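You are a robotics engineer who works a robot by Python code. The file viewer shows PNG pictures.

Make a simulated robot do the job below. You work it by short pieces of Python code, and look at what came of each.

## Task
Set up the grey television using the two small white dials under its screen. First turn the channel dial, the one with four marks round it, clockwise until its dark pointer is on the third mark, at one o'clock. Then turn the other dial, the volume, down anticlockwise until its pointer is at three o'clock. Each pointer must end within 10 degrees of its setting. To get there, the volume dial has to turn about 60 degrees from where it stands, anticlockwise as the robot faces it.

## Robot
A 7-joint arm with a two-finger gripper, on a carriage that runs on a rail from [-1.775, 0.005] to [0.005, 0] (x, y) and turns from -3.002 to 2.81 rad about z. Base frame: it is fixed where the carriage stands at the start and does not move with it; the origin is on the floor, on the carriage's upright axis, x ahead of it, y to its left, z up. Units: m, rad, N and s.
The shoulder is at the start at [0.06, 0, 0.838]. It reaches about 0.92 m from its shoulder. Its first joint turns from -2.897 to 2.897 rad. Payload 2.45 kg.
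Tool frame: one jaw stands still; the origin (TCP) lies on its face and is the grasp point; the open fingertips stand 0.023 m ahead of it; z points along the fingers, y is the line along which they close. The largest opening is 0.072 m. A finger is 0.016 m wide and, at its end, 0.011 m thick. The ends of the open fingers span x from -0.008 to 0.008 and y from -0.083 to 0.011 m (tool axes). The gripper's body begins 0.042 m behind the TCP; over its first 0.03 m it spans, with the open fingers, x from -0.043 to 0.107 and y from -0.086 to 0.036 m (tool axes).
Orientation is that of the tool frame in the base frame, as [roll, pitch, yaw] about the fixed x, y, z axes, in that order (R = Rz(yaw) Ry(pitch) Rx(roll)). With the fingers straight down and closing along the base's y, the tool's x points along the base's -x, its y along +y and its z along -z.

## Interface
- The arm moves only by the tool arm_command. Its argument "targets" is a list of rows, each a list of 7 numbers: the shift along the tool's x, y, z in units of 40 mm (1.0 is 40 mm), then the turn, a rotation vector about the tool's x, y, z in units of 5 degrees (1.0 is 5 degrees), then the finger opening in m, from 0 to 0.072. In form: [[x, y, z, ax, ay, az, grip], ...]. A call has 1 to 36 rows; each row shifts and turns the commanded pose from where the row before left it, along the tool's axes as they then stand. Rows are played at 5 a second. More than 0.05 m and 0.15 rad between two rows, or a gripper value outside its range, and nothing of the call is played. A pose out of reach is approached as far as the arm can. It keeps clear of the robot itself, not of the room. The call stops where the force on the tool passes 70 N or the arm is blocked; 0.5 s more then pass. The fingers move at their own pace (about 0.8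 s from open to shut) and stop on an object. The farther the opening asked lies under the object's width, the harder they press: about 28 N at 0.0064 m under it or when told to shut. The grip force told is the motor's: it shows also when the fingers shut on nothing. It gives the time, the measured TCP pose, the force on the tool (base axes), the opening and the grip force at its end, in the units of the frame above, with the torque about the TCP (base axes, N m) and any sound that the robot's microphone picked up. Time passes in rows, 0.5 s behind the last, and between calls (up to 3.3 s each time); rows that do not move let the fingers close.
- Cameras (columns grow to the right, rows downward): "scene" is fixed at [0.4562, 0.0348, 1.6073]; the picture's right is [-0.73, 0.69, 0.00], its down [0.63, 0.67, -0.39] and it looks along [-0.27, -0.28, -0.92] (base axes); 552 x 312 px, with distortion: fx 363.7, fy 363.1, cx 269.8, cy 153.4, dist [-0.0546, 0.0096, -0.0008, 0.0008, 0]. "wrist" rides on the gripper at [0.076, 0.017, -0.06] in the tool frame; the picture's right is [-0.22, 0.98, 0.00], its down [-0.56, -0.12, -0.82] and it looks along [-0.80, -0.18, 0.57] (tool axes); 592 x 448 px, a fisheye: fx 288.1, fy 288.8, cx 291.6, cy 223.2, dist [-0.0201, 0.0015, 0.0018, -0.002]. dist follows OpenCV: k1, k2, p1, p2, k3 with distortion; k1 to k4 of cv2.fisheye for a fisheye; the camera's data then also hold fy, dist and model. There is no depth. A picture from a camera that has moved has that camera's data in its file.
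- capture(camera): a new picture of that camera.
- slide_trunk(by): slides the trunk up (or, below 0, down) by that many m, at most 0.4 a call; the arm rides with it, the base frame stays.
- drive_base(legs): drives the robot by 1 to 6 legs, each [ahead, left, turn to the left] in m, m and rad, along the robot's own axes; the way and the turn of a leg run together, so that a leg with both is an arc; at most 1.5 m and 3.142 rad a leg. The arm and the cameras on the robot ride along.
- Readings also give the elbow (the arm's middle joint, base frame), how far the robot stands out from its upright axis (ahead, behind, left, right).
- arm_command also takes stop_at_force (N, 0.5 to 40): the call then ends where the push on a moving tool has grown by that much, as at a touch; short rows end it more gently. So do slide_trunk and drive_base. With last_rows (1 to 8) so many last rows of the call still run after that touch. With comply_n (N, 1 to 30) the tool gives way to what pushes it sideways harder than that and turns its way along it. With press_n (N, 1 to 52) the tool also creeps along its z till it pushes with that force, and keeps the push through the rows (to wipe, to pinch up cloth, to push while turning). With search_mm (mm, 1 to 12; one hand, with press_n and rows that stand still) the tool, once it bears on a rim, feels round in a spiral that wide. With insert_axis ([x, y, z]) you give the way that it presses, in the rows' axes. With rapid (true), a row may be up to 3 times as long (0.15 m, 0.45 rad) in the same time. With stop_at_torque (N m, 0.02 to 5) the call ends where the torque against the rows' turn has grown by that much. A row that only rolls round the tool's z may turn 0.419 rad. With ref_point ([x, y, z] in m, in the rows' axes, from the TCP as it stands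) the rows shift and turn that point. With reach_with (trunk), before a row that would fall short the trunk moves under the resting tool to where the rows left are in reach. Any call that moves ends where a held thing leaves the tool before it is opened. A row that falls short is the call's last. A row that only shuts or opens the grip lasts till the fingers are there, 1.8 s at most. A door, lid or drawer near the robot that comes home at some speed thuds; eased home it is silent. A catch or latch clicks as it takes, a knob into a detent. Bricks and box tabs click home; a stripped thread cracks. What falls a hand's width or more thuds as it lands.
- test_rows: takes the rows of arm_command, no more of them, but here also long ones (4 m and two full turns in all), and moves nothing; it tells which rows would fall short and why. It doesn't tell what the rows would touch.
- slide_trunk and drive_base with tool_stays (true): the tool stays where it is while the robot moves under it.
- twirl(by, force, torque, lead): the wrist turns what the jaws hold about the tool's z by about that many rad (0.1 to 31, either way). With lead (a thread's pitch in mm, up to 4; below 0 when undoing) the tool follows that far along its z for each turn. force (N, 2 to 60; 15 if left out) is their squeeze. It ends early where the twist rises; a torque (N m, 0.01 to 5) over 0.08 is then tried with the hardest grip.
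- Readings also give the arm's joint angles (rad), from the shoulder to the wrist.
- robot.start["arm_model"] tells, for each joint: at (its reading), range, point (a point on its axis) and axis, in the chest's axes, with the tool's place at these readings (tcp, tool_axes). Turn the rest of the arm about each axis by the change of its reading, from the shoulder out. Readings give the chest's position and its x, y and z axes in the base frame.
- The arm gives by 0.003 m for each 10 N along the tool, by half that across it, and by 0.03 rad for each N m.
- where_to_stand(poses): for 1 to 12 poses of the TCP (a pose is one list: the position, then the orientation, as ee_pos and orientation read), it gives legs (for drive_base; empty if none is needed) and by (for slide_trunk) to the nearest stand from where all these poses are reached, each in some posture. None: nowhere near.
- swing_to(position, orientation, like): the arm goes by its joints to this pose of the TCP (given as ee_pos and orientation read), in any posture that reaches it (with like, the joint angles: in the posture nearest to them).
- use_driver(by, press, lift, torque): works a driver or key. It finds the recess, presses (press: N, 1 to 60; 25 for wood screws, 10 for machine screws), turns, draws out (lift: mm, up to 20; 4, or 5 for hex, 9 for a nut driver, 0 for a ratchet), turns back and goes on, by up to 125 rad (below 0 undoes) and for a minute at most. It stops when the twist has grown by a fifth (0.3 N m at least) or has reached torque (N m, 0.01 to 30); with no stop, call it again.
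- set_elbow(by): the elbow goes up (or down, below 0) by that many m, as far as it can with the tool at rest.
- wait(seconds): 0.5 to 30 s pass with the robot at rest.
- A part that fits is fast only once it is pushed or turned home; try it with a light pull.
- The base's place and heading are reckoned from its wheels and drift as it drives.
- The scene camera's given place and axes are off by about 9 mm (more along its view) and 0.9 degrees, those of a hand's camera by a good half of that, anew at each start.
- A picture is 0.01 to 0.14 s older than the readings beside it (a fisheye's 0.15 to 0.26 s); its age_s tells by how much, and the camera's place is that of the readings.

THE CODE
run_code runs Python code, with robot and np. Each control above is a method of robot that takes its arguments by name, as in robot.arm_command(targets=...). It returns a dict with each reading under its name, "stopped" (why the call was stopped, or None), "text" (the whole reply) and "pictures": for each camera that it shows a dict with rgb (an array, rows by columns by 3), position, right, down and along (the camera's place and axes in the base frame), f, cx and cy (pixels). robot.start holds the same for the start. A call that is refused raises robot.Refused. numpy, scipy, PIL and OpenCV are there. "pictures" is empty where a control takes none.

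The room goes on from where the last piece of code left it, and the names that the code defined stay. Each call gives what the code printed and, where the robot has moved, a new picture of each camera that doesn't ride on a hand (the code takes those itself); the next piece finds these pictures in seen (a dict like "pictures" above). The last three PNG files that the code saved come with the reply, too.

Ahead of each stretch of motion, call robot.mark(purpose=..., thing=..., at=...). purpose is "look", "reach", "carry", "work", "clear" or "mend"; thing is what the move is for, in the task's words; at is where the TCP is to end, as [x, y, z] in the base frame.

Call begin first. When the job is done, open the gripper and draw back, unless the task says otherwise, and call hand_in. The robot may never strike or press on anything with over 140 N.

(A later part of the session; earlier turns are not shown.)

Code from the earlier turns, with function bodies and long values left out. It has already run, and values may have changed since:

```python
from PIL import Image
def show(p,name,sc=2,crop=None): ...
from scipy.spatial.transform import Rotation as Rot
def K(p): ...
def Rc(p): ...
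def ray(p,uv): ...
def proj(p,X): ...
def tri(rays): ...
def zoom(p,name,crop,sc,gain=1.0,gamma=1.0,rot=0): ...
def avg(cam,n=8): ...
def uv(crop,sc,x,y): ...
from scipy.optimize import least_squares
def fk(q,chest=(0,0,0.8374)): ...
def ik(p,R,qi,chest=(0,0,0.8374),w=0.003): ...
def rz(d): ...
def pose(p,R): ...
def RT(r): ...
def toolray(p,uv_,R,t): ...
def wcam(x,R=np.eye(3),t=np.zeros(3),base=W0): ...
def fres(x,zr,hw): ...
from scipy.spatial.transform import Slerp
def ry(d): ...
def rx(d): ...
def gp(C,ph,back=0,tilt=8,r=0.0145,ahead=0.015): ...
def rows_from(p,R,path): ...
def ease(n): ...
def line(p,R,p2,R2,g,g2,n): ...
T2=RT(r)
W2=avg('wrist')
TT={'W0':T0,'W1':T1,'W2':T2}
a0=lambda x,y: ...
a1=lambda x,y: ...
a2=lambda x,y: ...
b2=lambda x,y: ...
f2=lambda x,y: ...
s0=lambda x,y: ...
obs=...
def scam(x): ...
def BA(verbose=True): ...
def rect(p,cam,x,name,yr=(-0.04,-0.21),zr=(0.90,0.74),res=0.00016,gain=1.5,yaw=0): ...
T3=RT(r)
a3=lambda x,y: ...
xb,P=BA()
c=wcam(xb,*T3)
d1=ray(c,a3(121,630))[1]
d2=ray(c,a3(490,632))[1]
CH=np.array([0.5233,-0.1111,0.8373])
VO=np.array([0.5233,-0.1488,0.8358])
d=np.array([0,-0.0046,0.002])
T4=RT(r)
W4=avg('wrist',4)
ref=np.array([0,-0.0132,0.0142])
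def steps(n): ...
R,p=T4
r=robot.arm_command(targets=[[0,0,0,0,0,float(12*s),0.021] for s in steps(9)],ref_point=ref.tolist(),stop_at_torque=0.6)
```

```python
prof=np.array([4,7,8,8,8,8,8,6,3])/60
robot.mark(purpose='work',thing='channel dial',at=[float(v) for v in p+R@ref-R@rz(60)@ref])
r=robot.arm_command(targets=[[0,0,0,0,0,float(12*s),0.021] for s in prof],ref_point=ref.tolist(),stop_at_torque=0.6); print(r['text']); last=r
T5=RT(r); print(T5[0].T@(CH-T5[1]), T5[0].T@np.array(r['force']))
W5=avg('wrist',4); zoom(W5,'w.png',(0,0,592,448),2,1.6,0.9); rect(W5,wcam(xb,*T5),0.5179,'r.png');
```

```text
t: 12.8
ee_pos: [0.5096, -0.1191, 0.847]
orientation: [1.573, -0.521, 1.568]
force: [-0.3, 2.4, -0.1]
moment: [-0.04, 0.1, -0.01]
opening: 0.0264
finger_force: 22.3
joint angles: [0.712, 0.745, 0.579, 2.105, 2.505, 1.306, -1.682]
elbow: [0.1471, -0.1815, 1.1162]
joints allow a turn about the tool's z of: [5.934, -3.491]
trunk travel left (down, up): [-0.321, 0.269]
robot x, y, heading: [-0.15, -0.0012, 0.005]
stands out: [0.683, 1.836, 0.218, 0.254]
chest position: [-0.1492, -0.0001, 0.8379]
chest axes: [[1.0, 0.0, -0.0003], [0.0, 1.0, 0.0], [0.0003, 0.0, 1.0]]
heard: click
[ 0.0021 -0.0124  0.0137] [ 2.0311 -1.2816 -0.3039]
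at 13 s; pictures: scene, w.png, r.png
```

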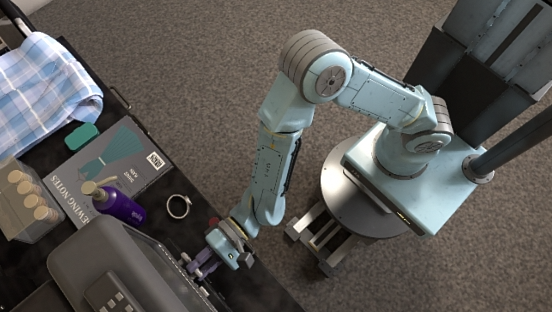

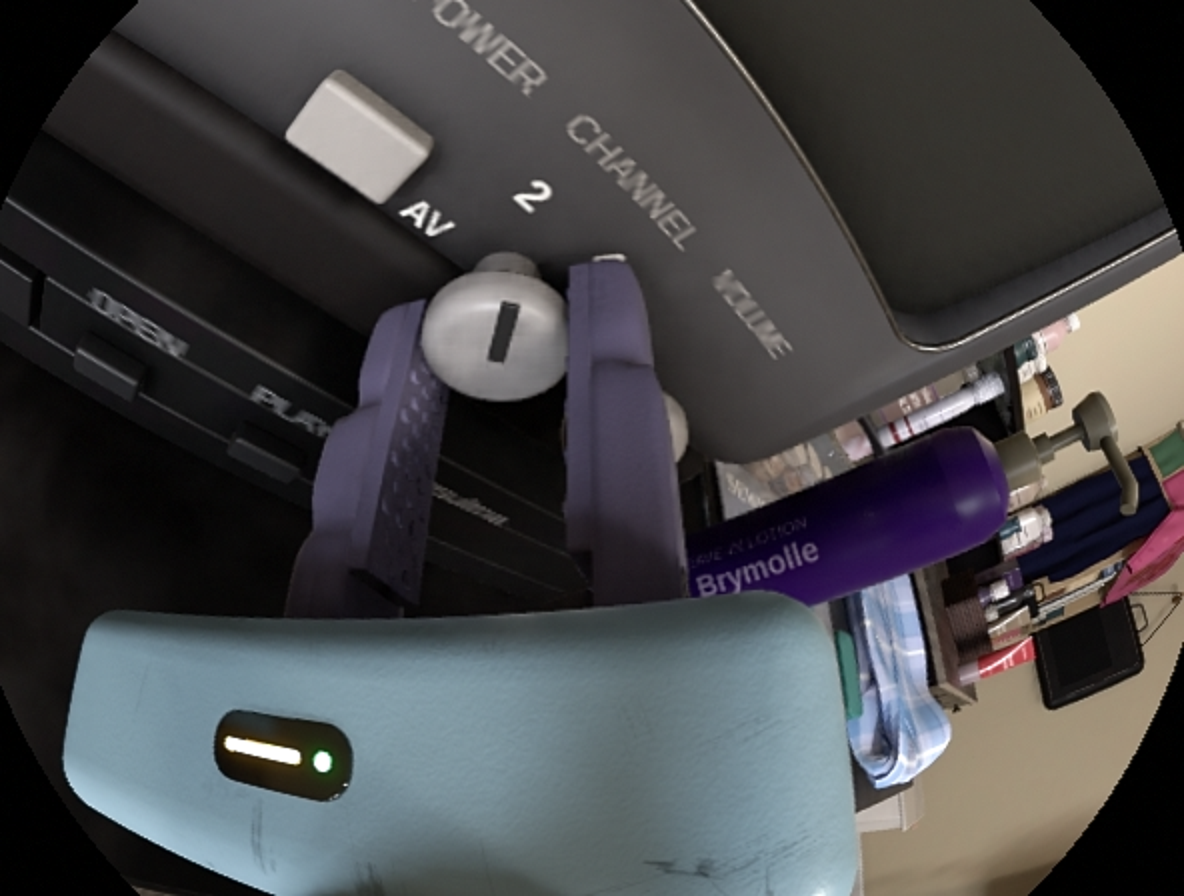

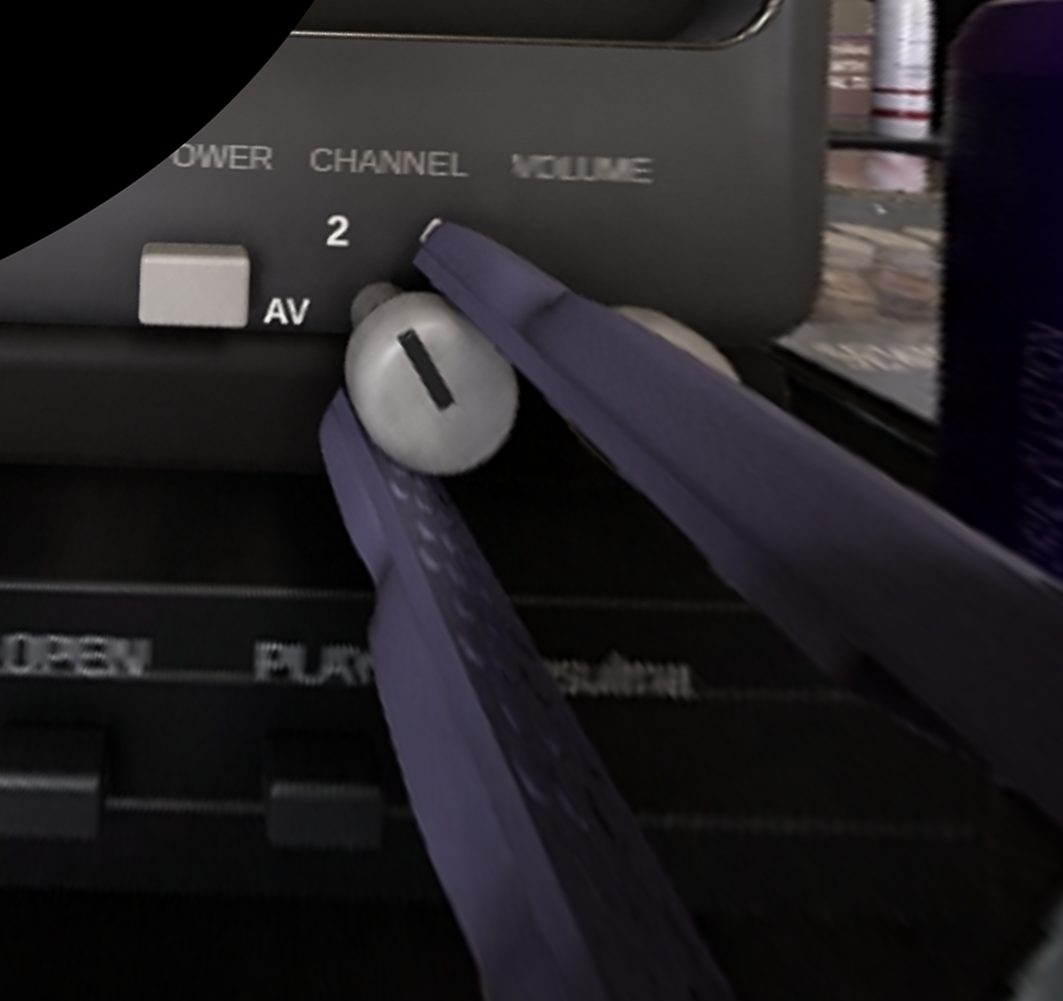

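```python
def loc(ph,rr): return rz(ph)@np.array([0,rr,0]),rz(ph)
seq=[(0,.0132,.035),(-2,.0165,.035),(-9,.0172,.035),(-17,.0172,.035),(-25,.0172,.035),(-33,.0172,.035),(-41,.0172,.035),(-49,.0172,.035),(-56,.017,.035),(-60,.0155,.031),(-60,.0132,.028),(-60,.0132,.021)]
rows=rows_from(*loc(0,.0132),[(*loc(a,b),g) for a,b,g in seq]); rows=np.round(rows,6).tolist()
robot.mark(purpose='reach',thing='channel dial',at=[float(v) for v in T4[1]])
r=robot.arm_command(targets=rows); print(r['text']); last=r
T6=RT(r); print(T6[0].T@(CH-T6[1]), T6[0].T@np.array(r['force']))
W6=avg('wrist',4); zoom(W6,'w2.png',(180,40,380,260),5,1.6,0.9); rect(W6,wcam(xb,*T6),0.5179,'r.png');
```

```text
t: 16.1
ee_pos: [0.5102, -0.1038, 0.8501]
orientation: [1.563, 0.524, 1.565]
force: [1.5, 2.5, 2.7]
moment: [0.01, 0.06, -0.06]
opening: 0.0264
finger_force: 24.8
joint angles: [0.464, 0.674, 0.284, 2.115, 2.491, 1.388, -2.567]
elbow: [0.1635, -0.1162, 1.1341]
joints allow a turn about the tool's z of: [6.283, -2.443]
trunk travel left (down, up): [-0.321, 0.269]
robot x, y, heading: [-0.15, -0.0012, 0.005]
stands out: [0.683, 1.836, 0.218, 0.218]
chest position: [-0.1494, 0.0, 0.8374]
chest axes: [[1.0, 0.0, 0.0], [0.0, 1.0, -0.0002], [0.0, 0.0002, 1.0]]
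[ 0.0001 -0.0148  0.013 ] [0.8211 3.5812 1.5135]
at 16 s; pictures: scene, w2.png, r.png
```

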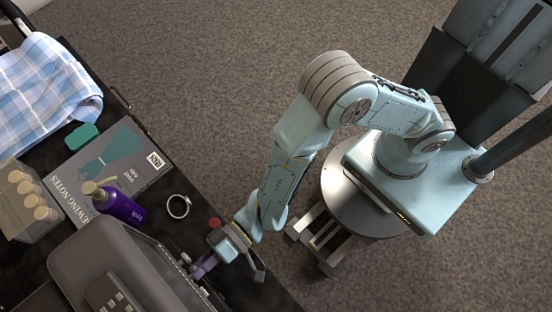

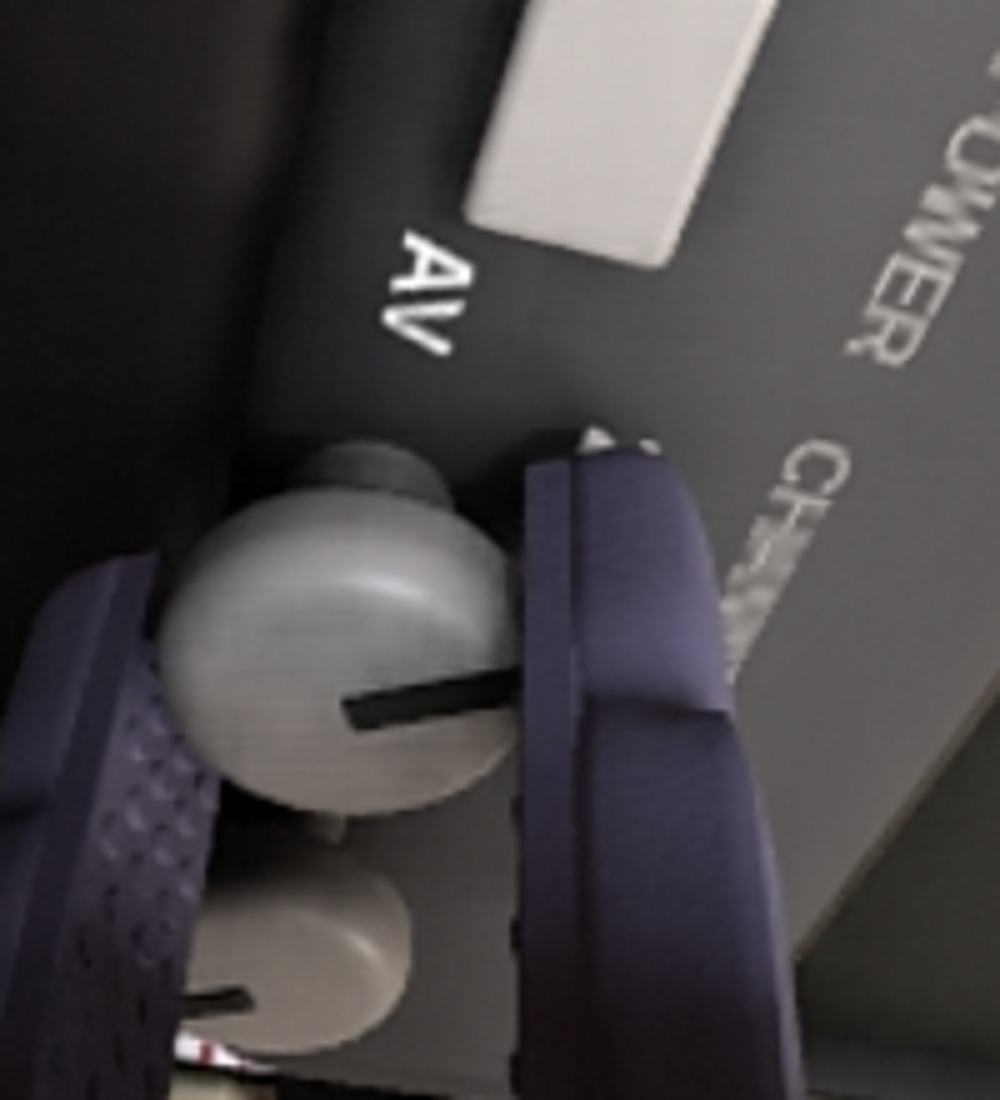

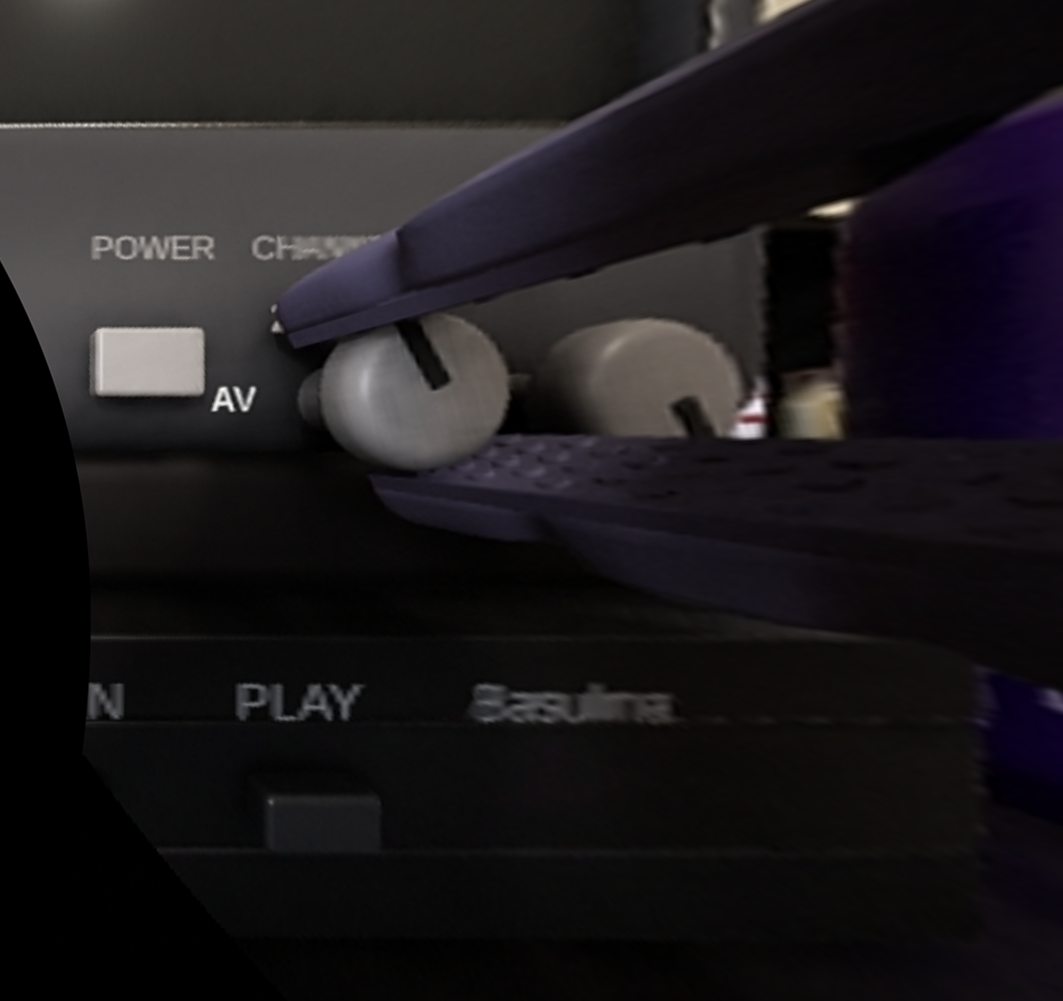

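```python
R,p=T6
robot.mark(purpose='work',thing='channel dial',at=[float(v) for v in p+R@ref-R@rz(60)@ref])
r=robot.arm_command(targets=[[0,0,0,0,0,float(12*s),0.021] for s in prof],ref_point=ref.tolist(),stop_at_torque=0.6); print(r['text']); last=r
T7=RT(r); print(T7[0].T@(CH-T7[1]), T7[0].T@np.array(r['force']))
W7=avg('wrist',4); S7=avg('scene'); zoom(W7,'w.png',(0,0,592,448),2,1.6,0.9); rect(W7,wcam(xb,*T7),0.5179,'r.png'); zoom(S7,'s.png',(150,190,290,312),8,1.2,0.9)
def box(lo,hi,n=14):
    g=np.stack(np.meshgrid(*[np.linspace(a,b,n) for a,b in zip(lo,hi)]),-1).reshape(-1,3); return g
BODY=np.r_[box([-.021,-.077,-.076],[.021,.027,-.042],22),box([-.043,-.025,-.08],[-.02,.016,-.042]),box([-.01,-.06,-.042],[.01,.02,.023]),box([-.04,-.04,-.13],[.04,.04,-.078])]
BIG=box([-.043,-.086,-.076],[.043,.036,-.042],24)
RED=P['red']
def clr(p,R,B=BODY):
    X=B@R.T+p; dr=np.hypot(*(X[:,:2]-RED[:2]).T)-0.0135; dz=X[:,2]-RED[2]
    return np.min(np.hypot(np.maximum(dr,0),np.maximum(dz,0))+np.minimum(np.maximum(dr,dz),0))
for tilt in (0,6,10,14):
    print(tilt,[(ph,round(1000*clr(*gp(VO,ph,0,tilt,0.0132,0.014))),round(1000*min(clr(*gp(VO,ph,b,tilt,0.018,0.014)) for b in np.arange(0,0.12,0.01)))) for ph in (45,40,30,15,0,-10,-15,-20,-30)])
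```

```text
t: 18.2
ee_pos: [0.5097, -0.1182, 0.8477]
orientation: [1.571, -0.522, 1.572]
force: [1.1, 2.8, -0.1]
moment: [0.01, 0.09, 0.01]
opening: 0.0264
finger_force: 25.1
joint angles: [0.721, 0.749, 0.59, 2.103, 2.503, 1.302, -1.688]
elbow: [0.1511, -0.1804, 1.1131]
joints allow a turn about the tool's z of: [5.934, -3.491]
trunk travel left (down, up): [-0.321, 0.269]
robot x, y, heading: [-0.15, -0.0012, 0.005]
stands out: [0.683, 1.836, 0.218, 0.256]
chest position: [-0.1492, 0.0, 0.8377]
chest axes: [[1.0, 0.0, -0.0003], [0.0, 1.0, 0.0], [0.0003, 0.0, 1.0]]
heard: click
[ 0.001  -0.0125  0.0136] [ 2.3761 -1.4819  1.1037]
0 [(45, 15, 16), (40, 13, 16), (30, 15, 19), (15, 13, 12), (0, -2, -1), (-10, -2, 2), (-15, -2, 2), (-20, -2, 2), (-30, -2, 1)]
6 [(45, 18, 22), (40, 20, 23), (30, 24, 24), (15, 12, 12), (0, 3, 8), (-10, 6, 11), (-15, 7, 11), (-20, 7, 11), (-30, 5, 10)]
10 [(45, 23, 26), (40, 25, 28), (30, 25, 25), (15, 13, 14), (0, 8, 13), (-10, 11, 16), (-15, 12, 17), (-20, 12, 17), (-30, 11, 16)]
14 [(45, 28, 31), (40, 30, 31), (30, 24, 25), (15, 15, 18), (0, 13, 18), (-10, 16, 21), (-15, 17, 22), (-20, 17, 22), (-30, 16, 21)]
at 18 s; pictures: scene, w.png, r.png, s.png
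```

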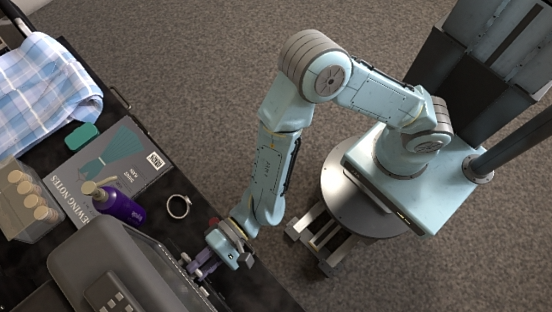

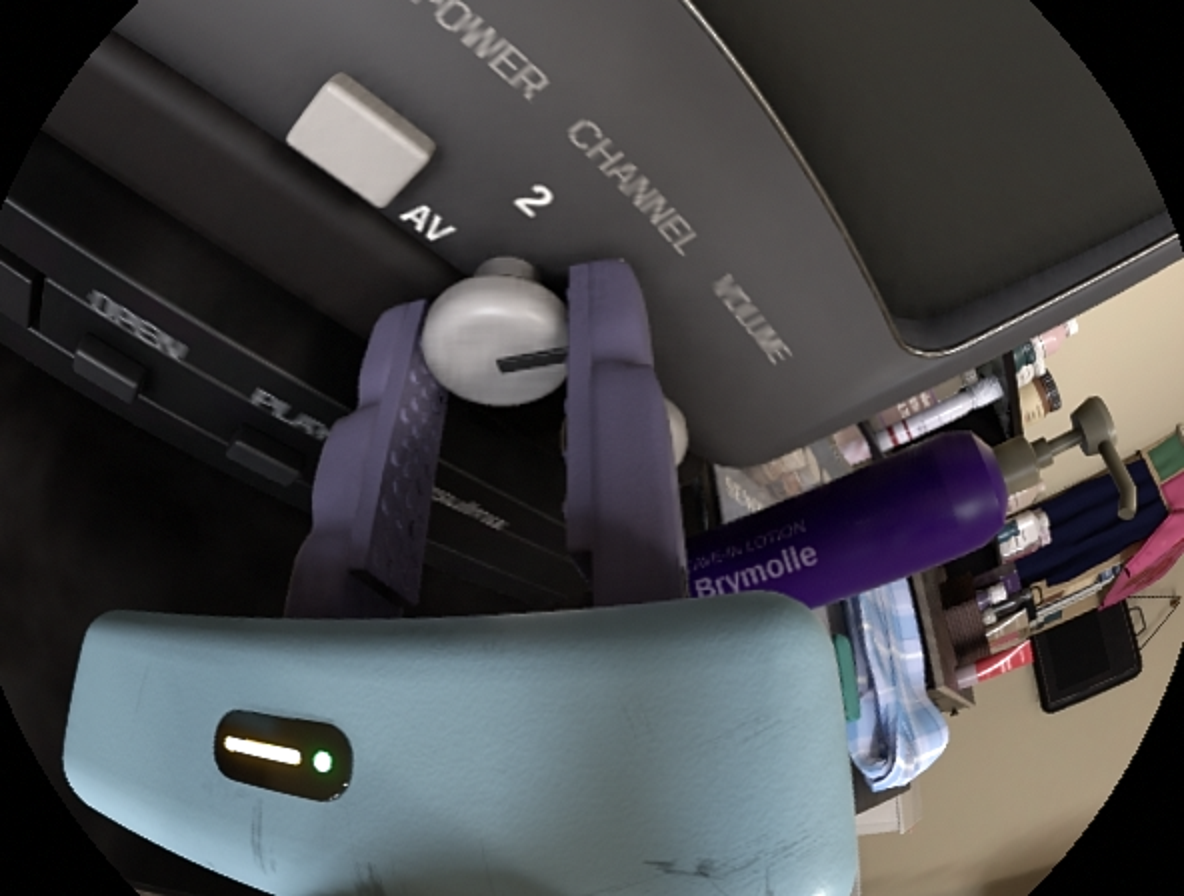

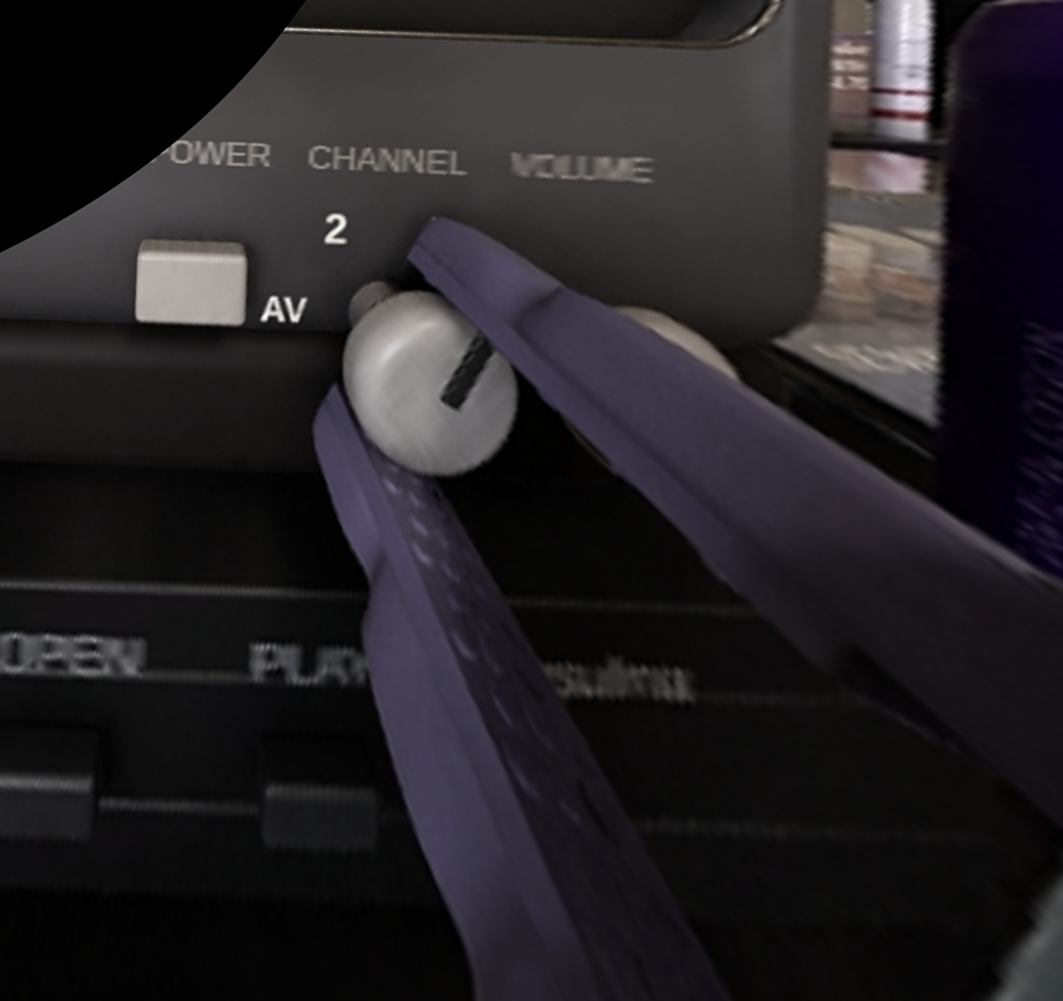

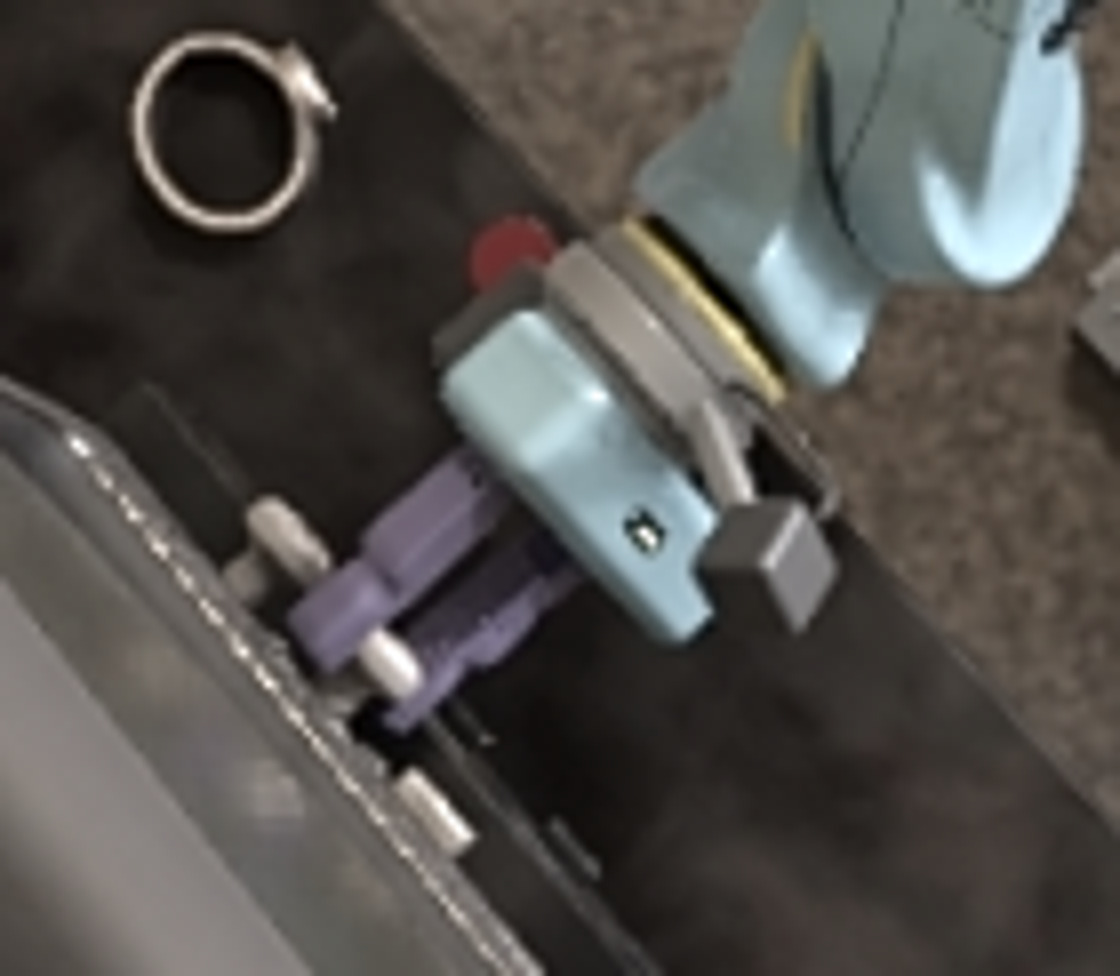

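```python
from scipy.interpolate import PchipInterpolator
R,p=T7
Cc=p+R@np.array([0,-0.0132,0.0135])
VOr=VO+np.array([0,-0.0005,-0.0008]); TILT=13
pv,Rv=gp(VOr,30,0,TILT,0.0178,0.0168)
sl=Slerp([0,1],Rot.from_matrix([R,Rv]))
# (fraction across, back-off, jaw offset)
key=[(0,0,.0132),(0,.002,.0165),(0,.011,.0175),(.02,.021,.0175),(.15,.027,.0178),(.38,.030,.0178),(.64,.031,.0178),(.87,.029,.0178),(.99,.023,.0178),(1,.014,.0178),(1,.006,.0178),(1,.0015,.0178),(1,0,.0178)]
path=[]
for s,b,rr in key:
    Ri=sl(s).as_matrix(); C=Cc*(1-s)+VOr*s
    path.append((C+Ri@np.array([0,rr,-(0.0135*(1-s)+0.0168*s)-b]),Ri,0.0355))
def fing(g): return np.r_[box([-.008,0,-.01],[.008,.012,.023],10),box([-.008,-g-.012,-.01],[.008,-g,.023],10)]
def kd(p,R,g,C):
    X=fing(g)@R.T+p-C; dr=np.hypot(X[:,1],X[:,2])-.0135; dx=abs(X[:,0])-.0057
    return np.min(np.hypot(np.maximum(dr,0),np.maximum(dx,0))+np.minimum(np.maximum(dr,dx),0))
for a in path: print(a[0],[round(1000*v,1) for v in (kd(*a,Cc),kd(*a,VOr),clr(a[0],a[1]),0.5403-(fing(a[2])@a[1].T+a[0])[:,0].max())])
rows=np.round(rows_from(p,R,path),6).tolist()
print(rows[0]); print(robot.test_rows(targets=rows+rows_from(pv,Rv,[(*gp(VOr,ph,0,TILT,0.0132,0.0168),0.021) for ph in np.linspace(30,-30,9)]))['text'])
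```

```text
[ 0.5097 -0.1182  0.8477] [np.float64(-0.3), np.float64(11.8), np.float64(36.6), np.float64(7.6)]
[ 0.5077 -0.1198  0.8506] [np.float64(3.0), np.float64(11.8), np.float64(37.8), np.float64(9.6)]
[ 0.4987 -0.1204  0.8514] [np.float64(4.0), np.float64(11.8), np.float64(38.2), np.float64(18.6)]
[ 0.4887 -0.1212  0.8515] [np.float64(7.2), np.float64(12.6), np.float64(37.9), np.float64(28.5)]
[ 0.4829 -0.1269  0.8527] [np.float64(12.9), np.float64(13.7), np.float64(36.9), np.float64(34.0)]
[ 0.4802 -0.1367  0.8545] [np.float64(17.5), np.float64(14.6), np.float64(37.6), np.float64(36.2)]
[ 0.4797 -0.1479  0.8566] [np.float64(20.2), np.float64(15.2), np.float64(35.6), np.float64(36.1)]
[ 0.4823 -0.1576  0.858 ] [np.float64(21.0), np.float64(14.1), np.float64(28.2), np.float64(33.1)]
[ 0.4885 -0.162   0.8577] [np.float64(18.7), np.float64(10.0), np.float64(24.0), np.float64(26.7)]
[ 0.4973 -0.1614  0.856 ] [np.float64(13.2), np.float64(5.6), np.float64(23.6), np.float64(17.9)]
[ 0.5051 -0.1605  0.8545] [np.float64(11.8), np.float64(3.4), np.float64(23.6), np.float64(10.1)]
[ 0.5095 -0.16    0.8536] [np.float64(11.8), np.float64(3.3), np.float64(23.7), np.float64(5.7)]
[ 0.5109 -0.1599  0.8533] [np.float64(11.8), np.float64(3.4), np.float64(23.7), np.float64(4.3)]
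[0.0, 0.0, 0.0, -0.0, -0.0, 0.0, 0.0355]
every row is in reach
at 18 s; pictures: scene
```

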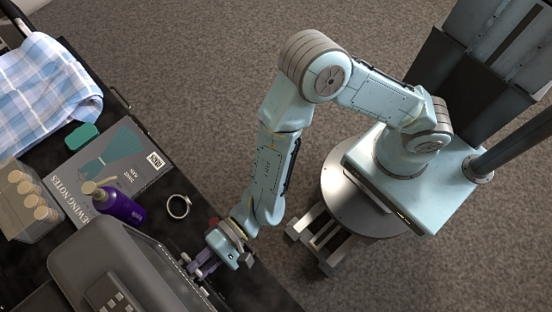

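```python
robot.mark(purpose='clear',thing='channel dial',at=[float(v) for v in p])
r=robot.arm_command(targets=[[0,0,0,0,0,0,0.0355]]); print(r['text'])
robot.mark(purpose='reach',thing='volume dial',at=[float(v) for v in pv])
r=robot.arm_command(targets=rows[1:]); print(r['text']); last=r
T8=RT(r); print(T8[0].T@(VOr-T8[1]), T8[0].T@np.array(r['force']))
W8=avg('wrist',6); S8=avg('scene'); c=wcam(xb,*T8)
for n in ('ch','vol','chf','volf','m2','m4','btl'): print(n,(proj(c,P[n])[0]+0.5-[180,40])*5)
zoom(W8,'w2.png',(180,40,380,260),5,1.6,0.9); rect(W8,c,0.5179,'r.png'); zoom(S8,'s.png',(150,190,290,312),8,1.2,0.9)
```

```text
t: 18.9
ee_pos: [0.5094, -0.1187, 0.8503]
orientation: [1.569, -0.522, 1.572]
force: [-0.7, 0.3, 0.2]
mean force: [-0.05, 0.94, -1.19]
moment: [0.01, 0.0, -0.01]
opening: 0.0357
finger_force: 0.0
joint angles: [0.723, 0.744, 0.59, 2.103, 2.503, 1.297, -1.682]
elbow: [0.1505, -0.181, 1.1137]
joints allow a turn about the tool's z of: [5.934, -3.491]
trunk travel left (down, up): [-0.321, 0.269]
robot x, y, heading: [-0.15, -0.0012, 0.005]
stands out: [0.683, 1.836, 0.219, 0.256]
chest position: [-0.1494, -0.0001, 0.8379]
chest axes: [[1.0, -0.0001, 0.0], [0.0001, 1.0, 0.0], [0.0, 0.0, 1.0]]
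t: 21.6
ee_pos: [0.5106, -0.1589, 0.8535]
orientation: [1.796, -0.527, 1.568]
force: [-0.2, -0.5, -0.8]
moment: [-0.01, 0.01, -0.02]
opening: 0.0357
finger_force: 0.2
joint angles: [0.85, 0.695, 0.609, 2.005, 2.386, 0.859, -1.337]
elbow: [0.1121, -0.1997, 1.1313]
joints allow a turn about the tool's z of: [5.061, -2.094]
trunk travel left (down, up): [-0.321, 0.269]
robot x, y, heading: [-0.15, -0.0012, 0.005]
stands out: [0.686, 1.836, 0.218, 0.27]
chest position: [-0.1494, 0.0, 0.8381]
chest axes: [[1.0, 0.0, -0.0001], [0.0, 1.0, -0.0001], [0.0001, 0.0001, 1.0]]
[-0.001  -0.0175  0.017 ] [-0.835  -0.4729 -0.0954]
ch [-86.1918 302.5508]
vol [314.1715 630.3108]
chf [-123.0976  355.7052]
volf [294.9471 692.118 ]
m2 [ 52.7828 -57.0236]
m4 [272.4968 118.8597]
btl [-305.9976  -10.9679]
at 22 s; pictures: scene, w2.png, r.png, s.png
```

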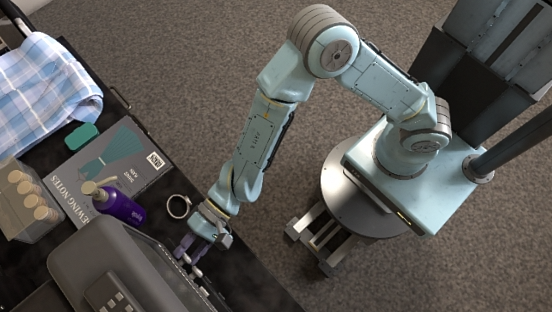

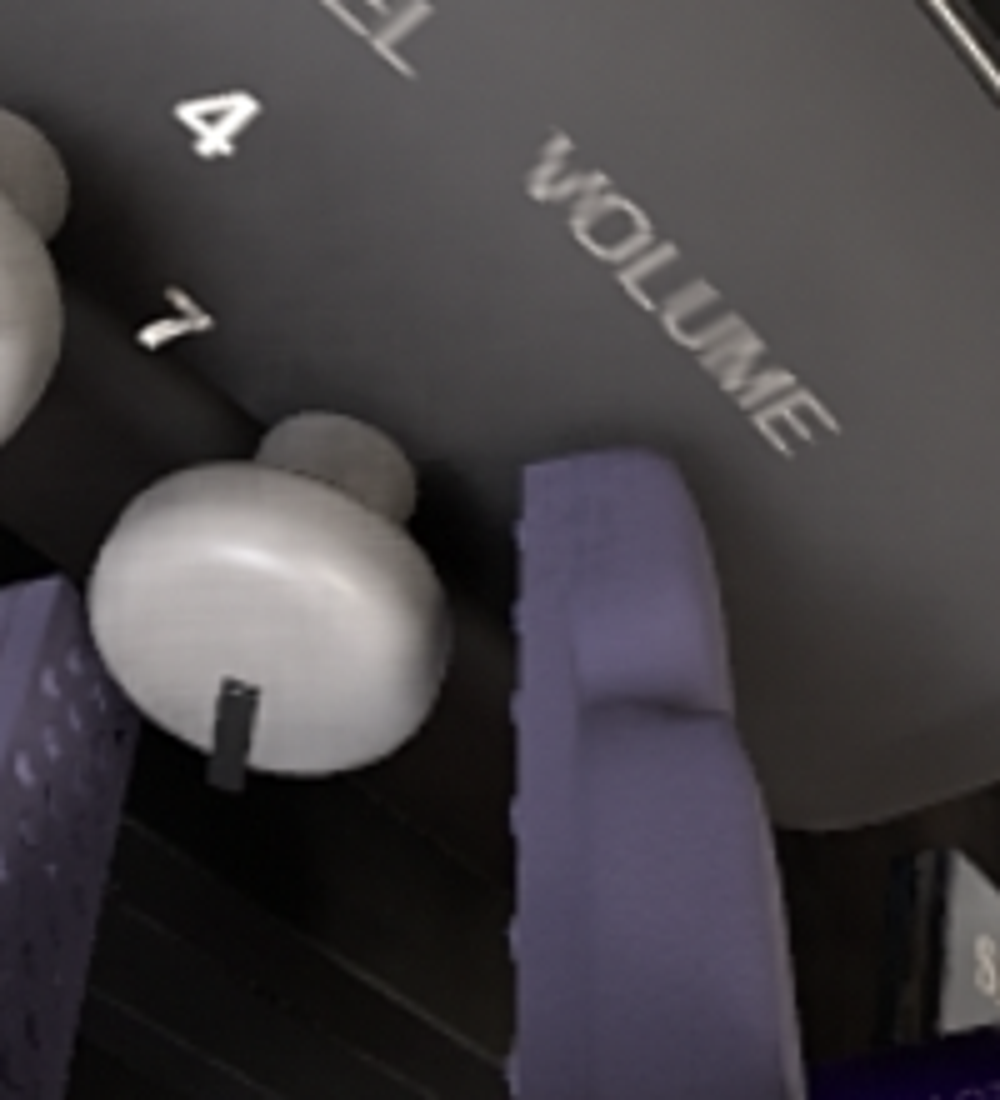

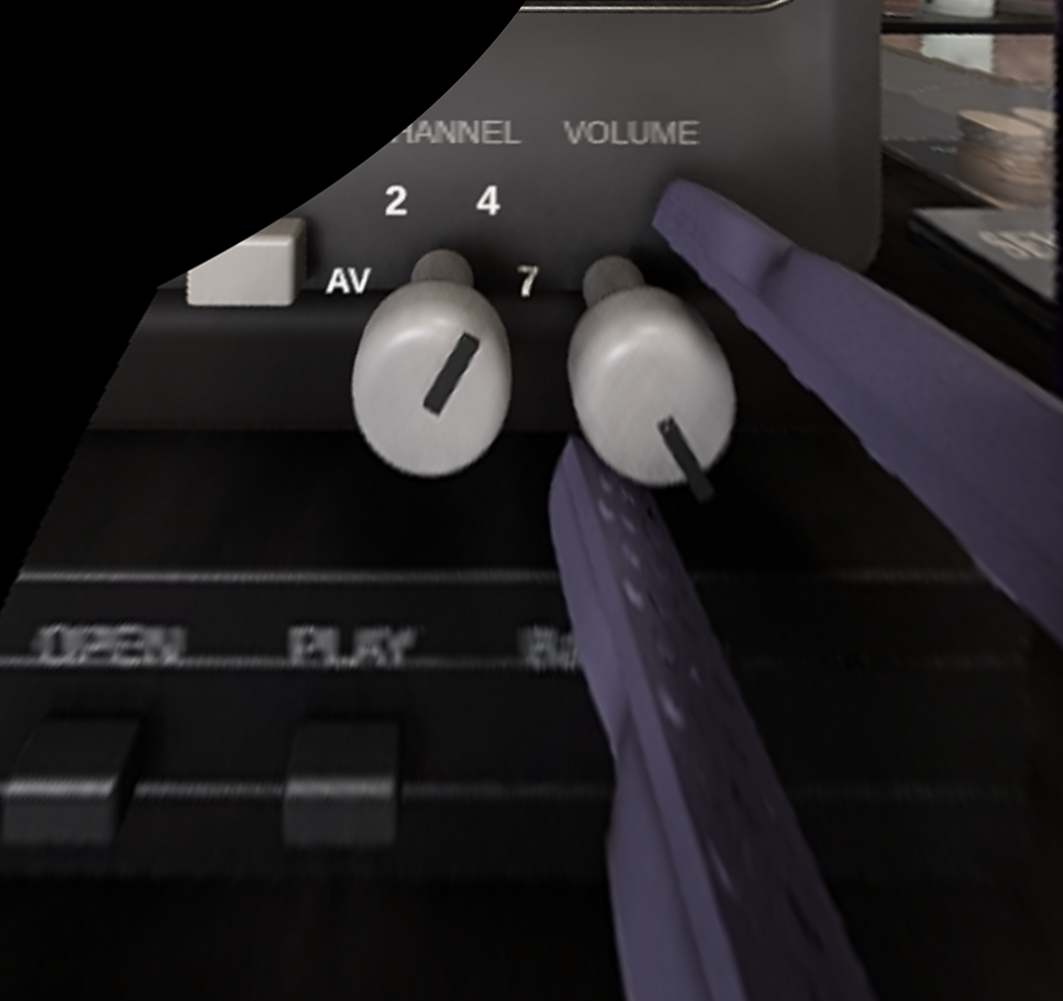

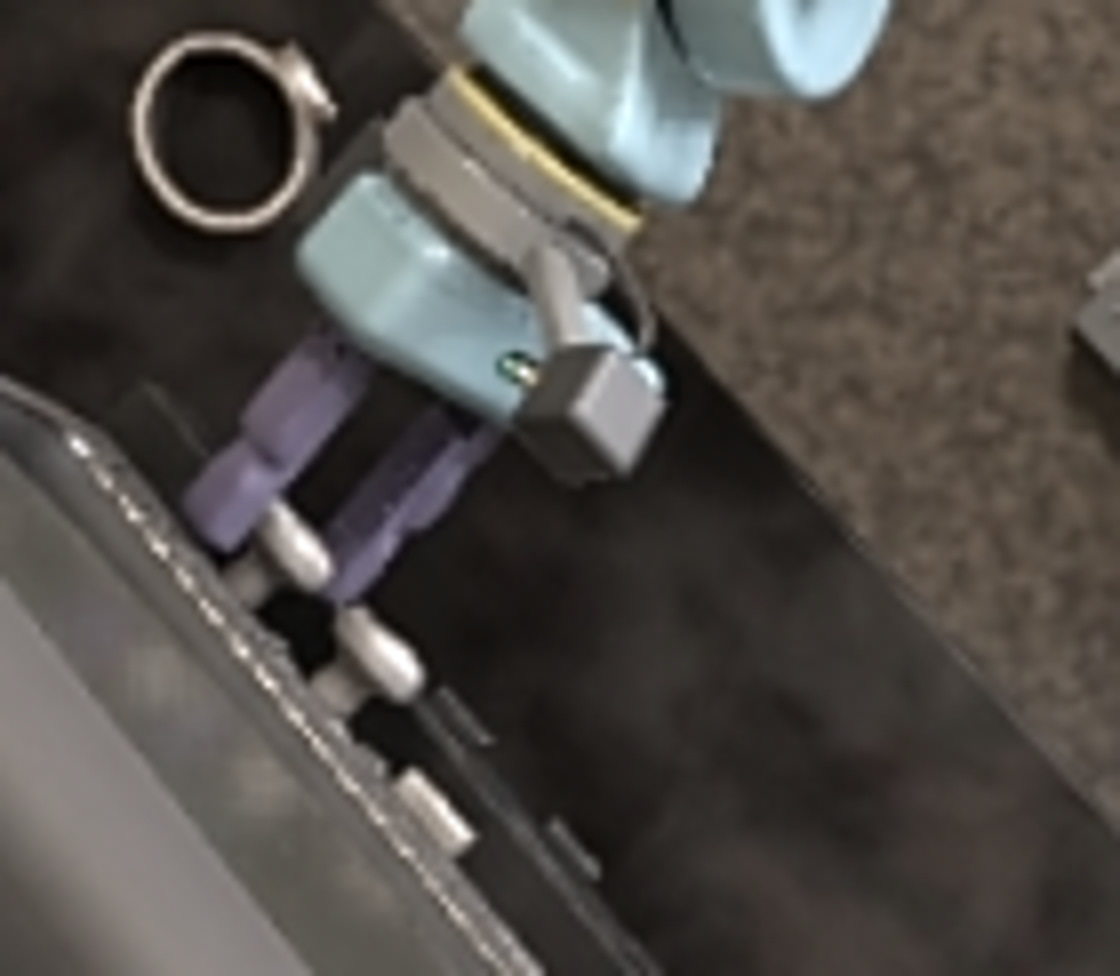

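```python
def r2w(cam,x,y,X=0.5179): return proj(cam,[X,-0.04-x*0.00016,0.90-y*0.00016])[0]
def locate(T,o):
    def f(x):
        c=wcam(xb,Rot.from_rotvec(x[3:]).as_matrix()@T[0],T[1]+x[:3])
        return np.r_[np.concatenate([(proj(c,P[n])[0]-a)/1.0 for n,a in o.items()]),x[:3]/0.004,x[3:]/0.008]
    r=least_squares(f,np.zeros(6),loss='soft_l1'); print('corr',r.x,r.fun.round(1))
    return Rot.from_rotvec(r.x[3:]).as_matrix()@T[0],T[1]+r.x[:3]
c=wcam(xb,*T8)
o8={'vol':a3(270,620),'m4':a3(217,124),'m2':r2w(c,396,200),'ch':r2w(c,432,374),'volf':a3(238,690),'chf':r2w(c,431,412),'btl':r2w(c,293,305),'vb1':r2w(c,340,818)}
L8=locate(T8,o8); print('vol in tool',L8[0].T@(VO-L8[1]),L8[0].T@(P['vol']-L8[1]), 'axis',L8[0].T@[1,0,0])
c=wcam(xb,*T7)
o7={'ch':f2(497,341),'m2':f2(534,202),'chf':f2(499,367),'btl':f2(386,209),'vb1':r2w(c,322,818)}
L7=locate(T7,o7); print('ch in tool (gripped)',L7[0].T@(CH-L7[1]),L7[0].T@(P['ch']-L7[1]))
def pang(p,T,C,rad=0.012,thr=0.45):
    im=rect(p,wcam(xb,*T),0.5179,None,yr=(C[1]+rad,C[1]-rad),zr=(C[2]+rad,C[2]-rad),res=0.00005)
    return im
im=np.hstack([pang(W2,T2,VO,0.016),pang(W8,L8,VO,0.016)]); Image.fromarray(np.clip(im*1.6,0,255).astype(np.uint8)).save('r.png')
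```

```text
corr [ 0.     -0.0025  0.0031 -0.0025 -0.002  -0.0015] [-1.2  1.5  0.4 -0.2  0.4  1.3  0.1 -1.   1.2 -0.3 -0.5 -0.5 -1.6  0.1  0.9 -0.1  0.  -0.6  0.8 -0.3 -0.2 -0.2]
vol in tool [ 0.0005 -0.0209  0.0177] [ 0.0008 -0.021   0.0177] axis [0.0027 0.2195 0.9756]
corr [ 0.0002  0.0004  0.0021 -0.0369 -0.0018  0.0006] [ 0.4  0.4  1.3 -0.2 -0.9 -0.7 -2.4  0.2  1.7  0.1  0.   0.1  0.5 -4.6 -0.2  0.1]
ch in tool (gripped) [ 0.     -0.0142  0.0134] [ 0.0002 -0.0144  0.0136]
at 22 s; pictures: r.png
```

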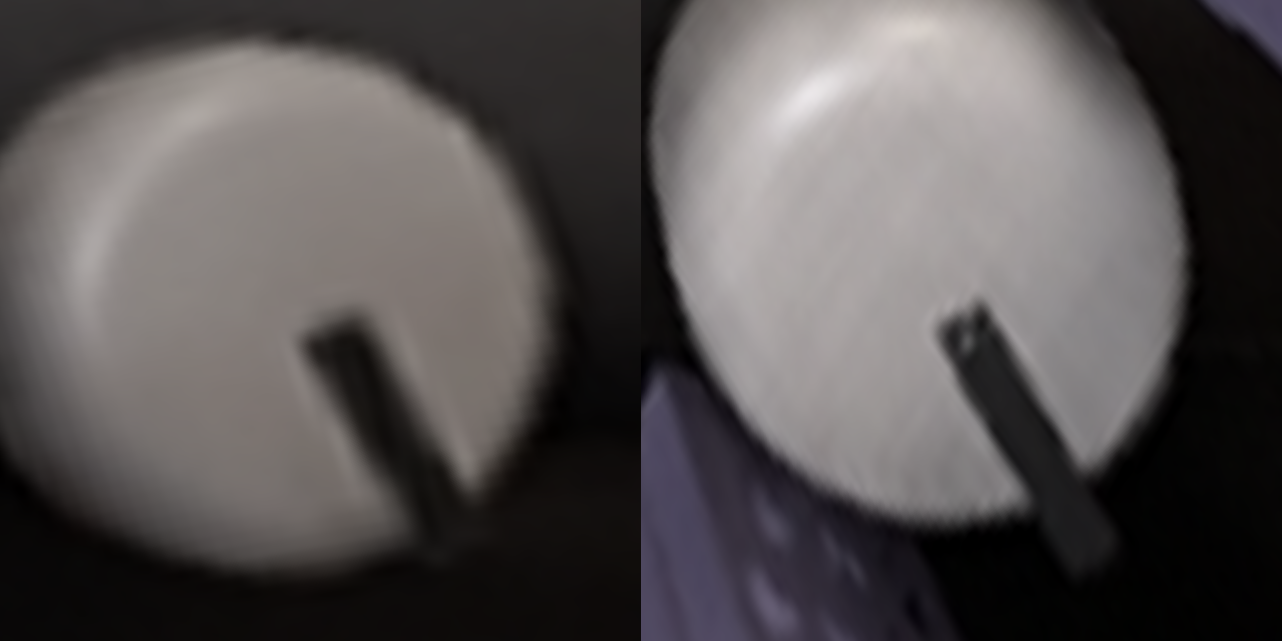

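```python
R,p=T8
d=np.array([0.0004,-0.0069,0.002])
robot.mark(purpose='reach',thing='volume dial',at=[float(v) for v in p+R@d])
r=robot.arm_command(targets=[[*(d*0.6/0.04),0,0,0,0.0355],[*(d*0.4/0.04),0,0,0,0.029],[0,0,0,0,0,0,0.021]]); print(r['text']); last=r
T9=RT(r); print(T9[0].T@np.array(r['force']))
W9=avg('wrist',4); zoom(W9,'w2.png',(180,40,380,260),5,1.6,0.9); rect(W9,wcam(xb,*T9),0.5179,'r.png'); zoom(W9,'w.png',(0,0,592,448),2,1.6,0.9)
```

```text
t: 23.0
ee_pos: [0.5122, -0.1561, 0.8482]
orientation: [1.79, -0.526, 1.566]
force: [-0.1, -0.3, 2.5]
moment: [0.05, 0.11, 0.03]
opening: 0.0262
finger_force: 20.1
joint angles: [0.834, 0.703, 0.6, 2.011, 2.395, 0.88, -1.356]
elbow: [0.1168, -0.1954, 1.1263]
joints allow a turn about the tool's z of: [5.061, -1.92]
trunk travel left (down, up): [-0.321, 0.269]
robot x, y, heading: [-0.15, -0.0012, 0.005]
stands out: [0.686, 1.836, 0.219, 0.27]
chest position: [-0.1495, -0.0001, 0.8382]
chest axes: [[1.0, 0.0, 0.0002], [0.0, 1.0, 0.0], [-0.0002, 0.0, 1.0]]
[ 0.9953  2.2361 -0.5992]
at 23 s; pictures: scene, w2.png, r.png, w.png
```

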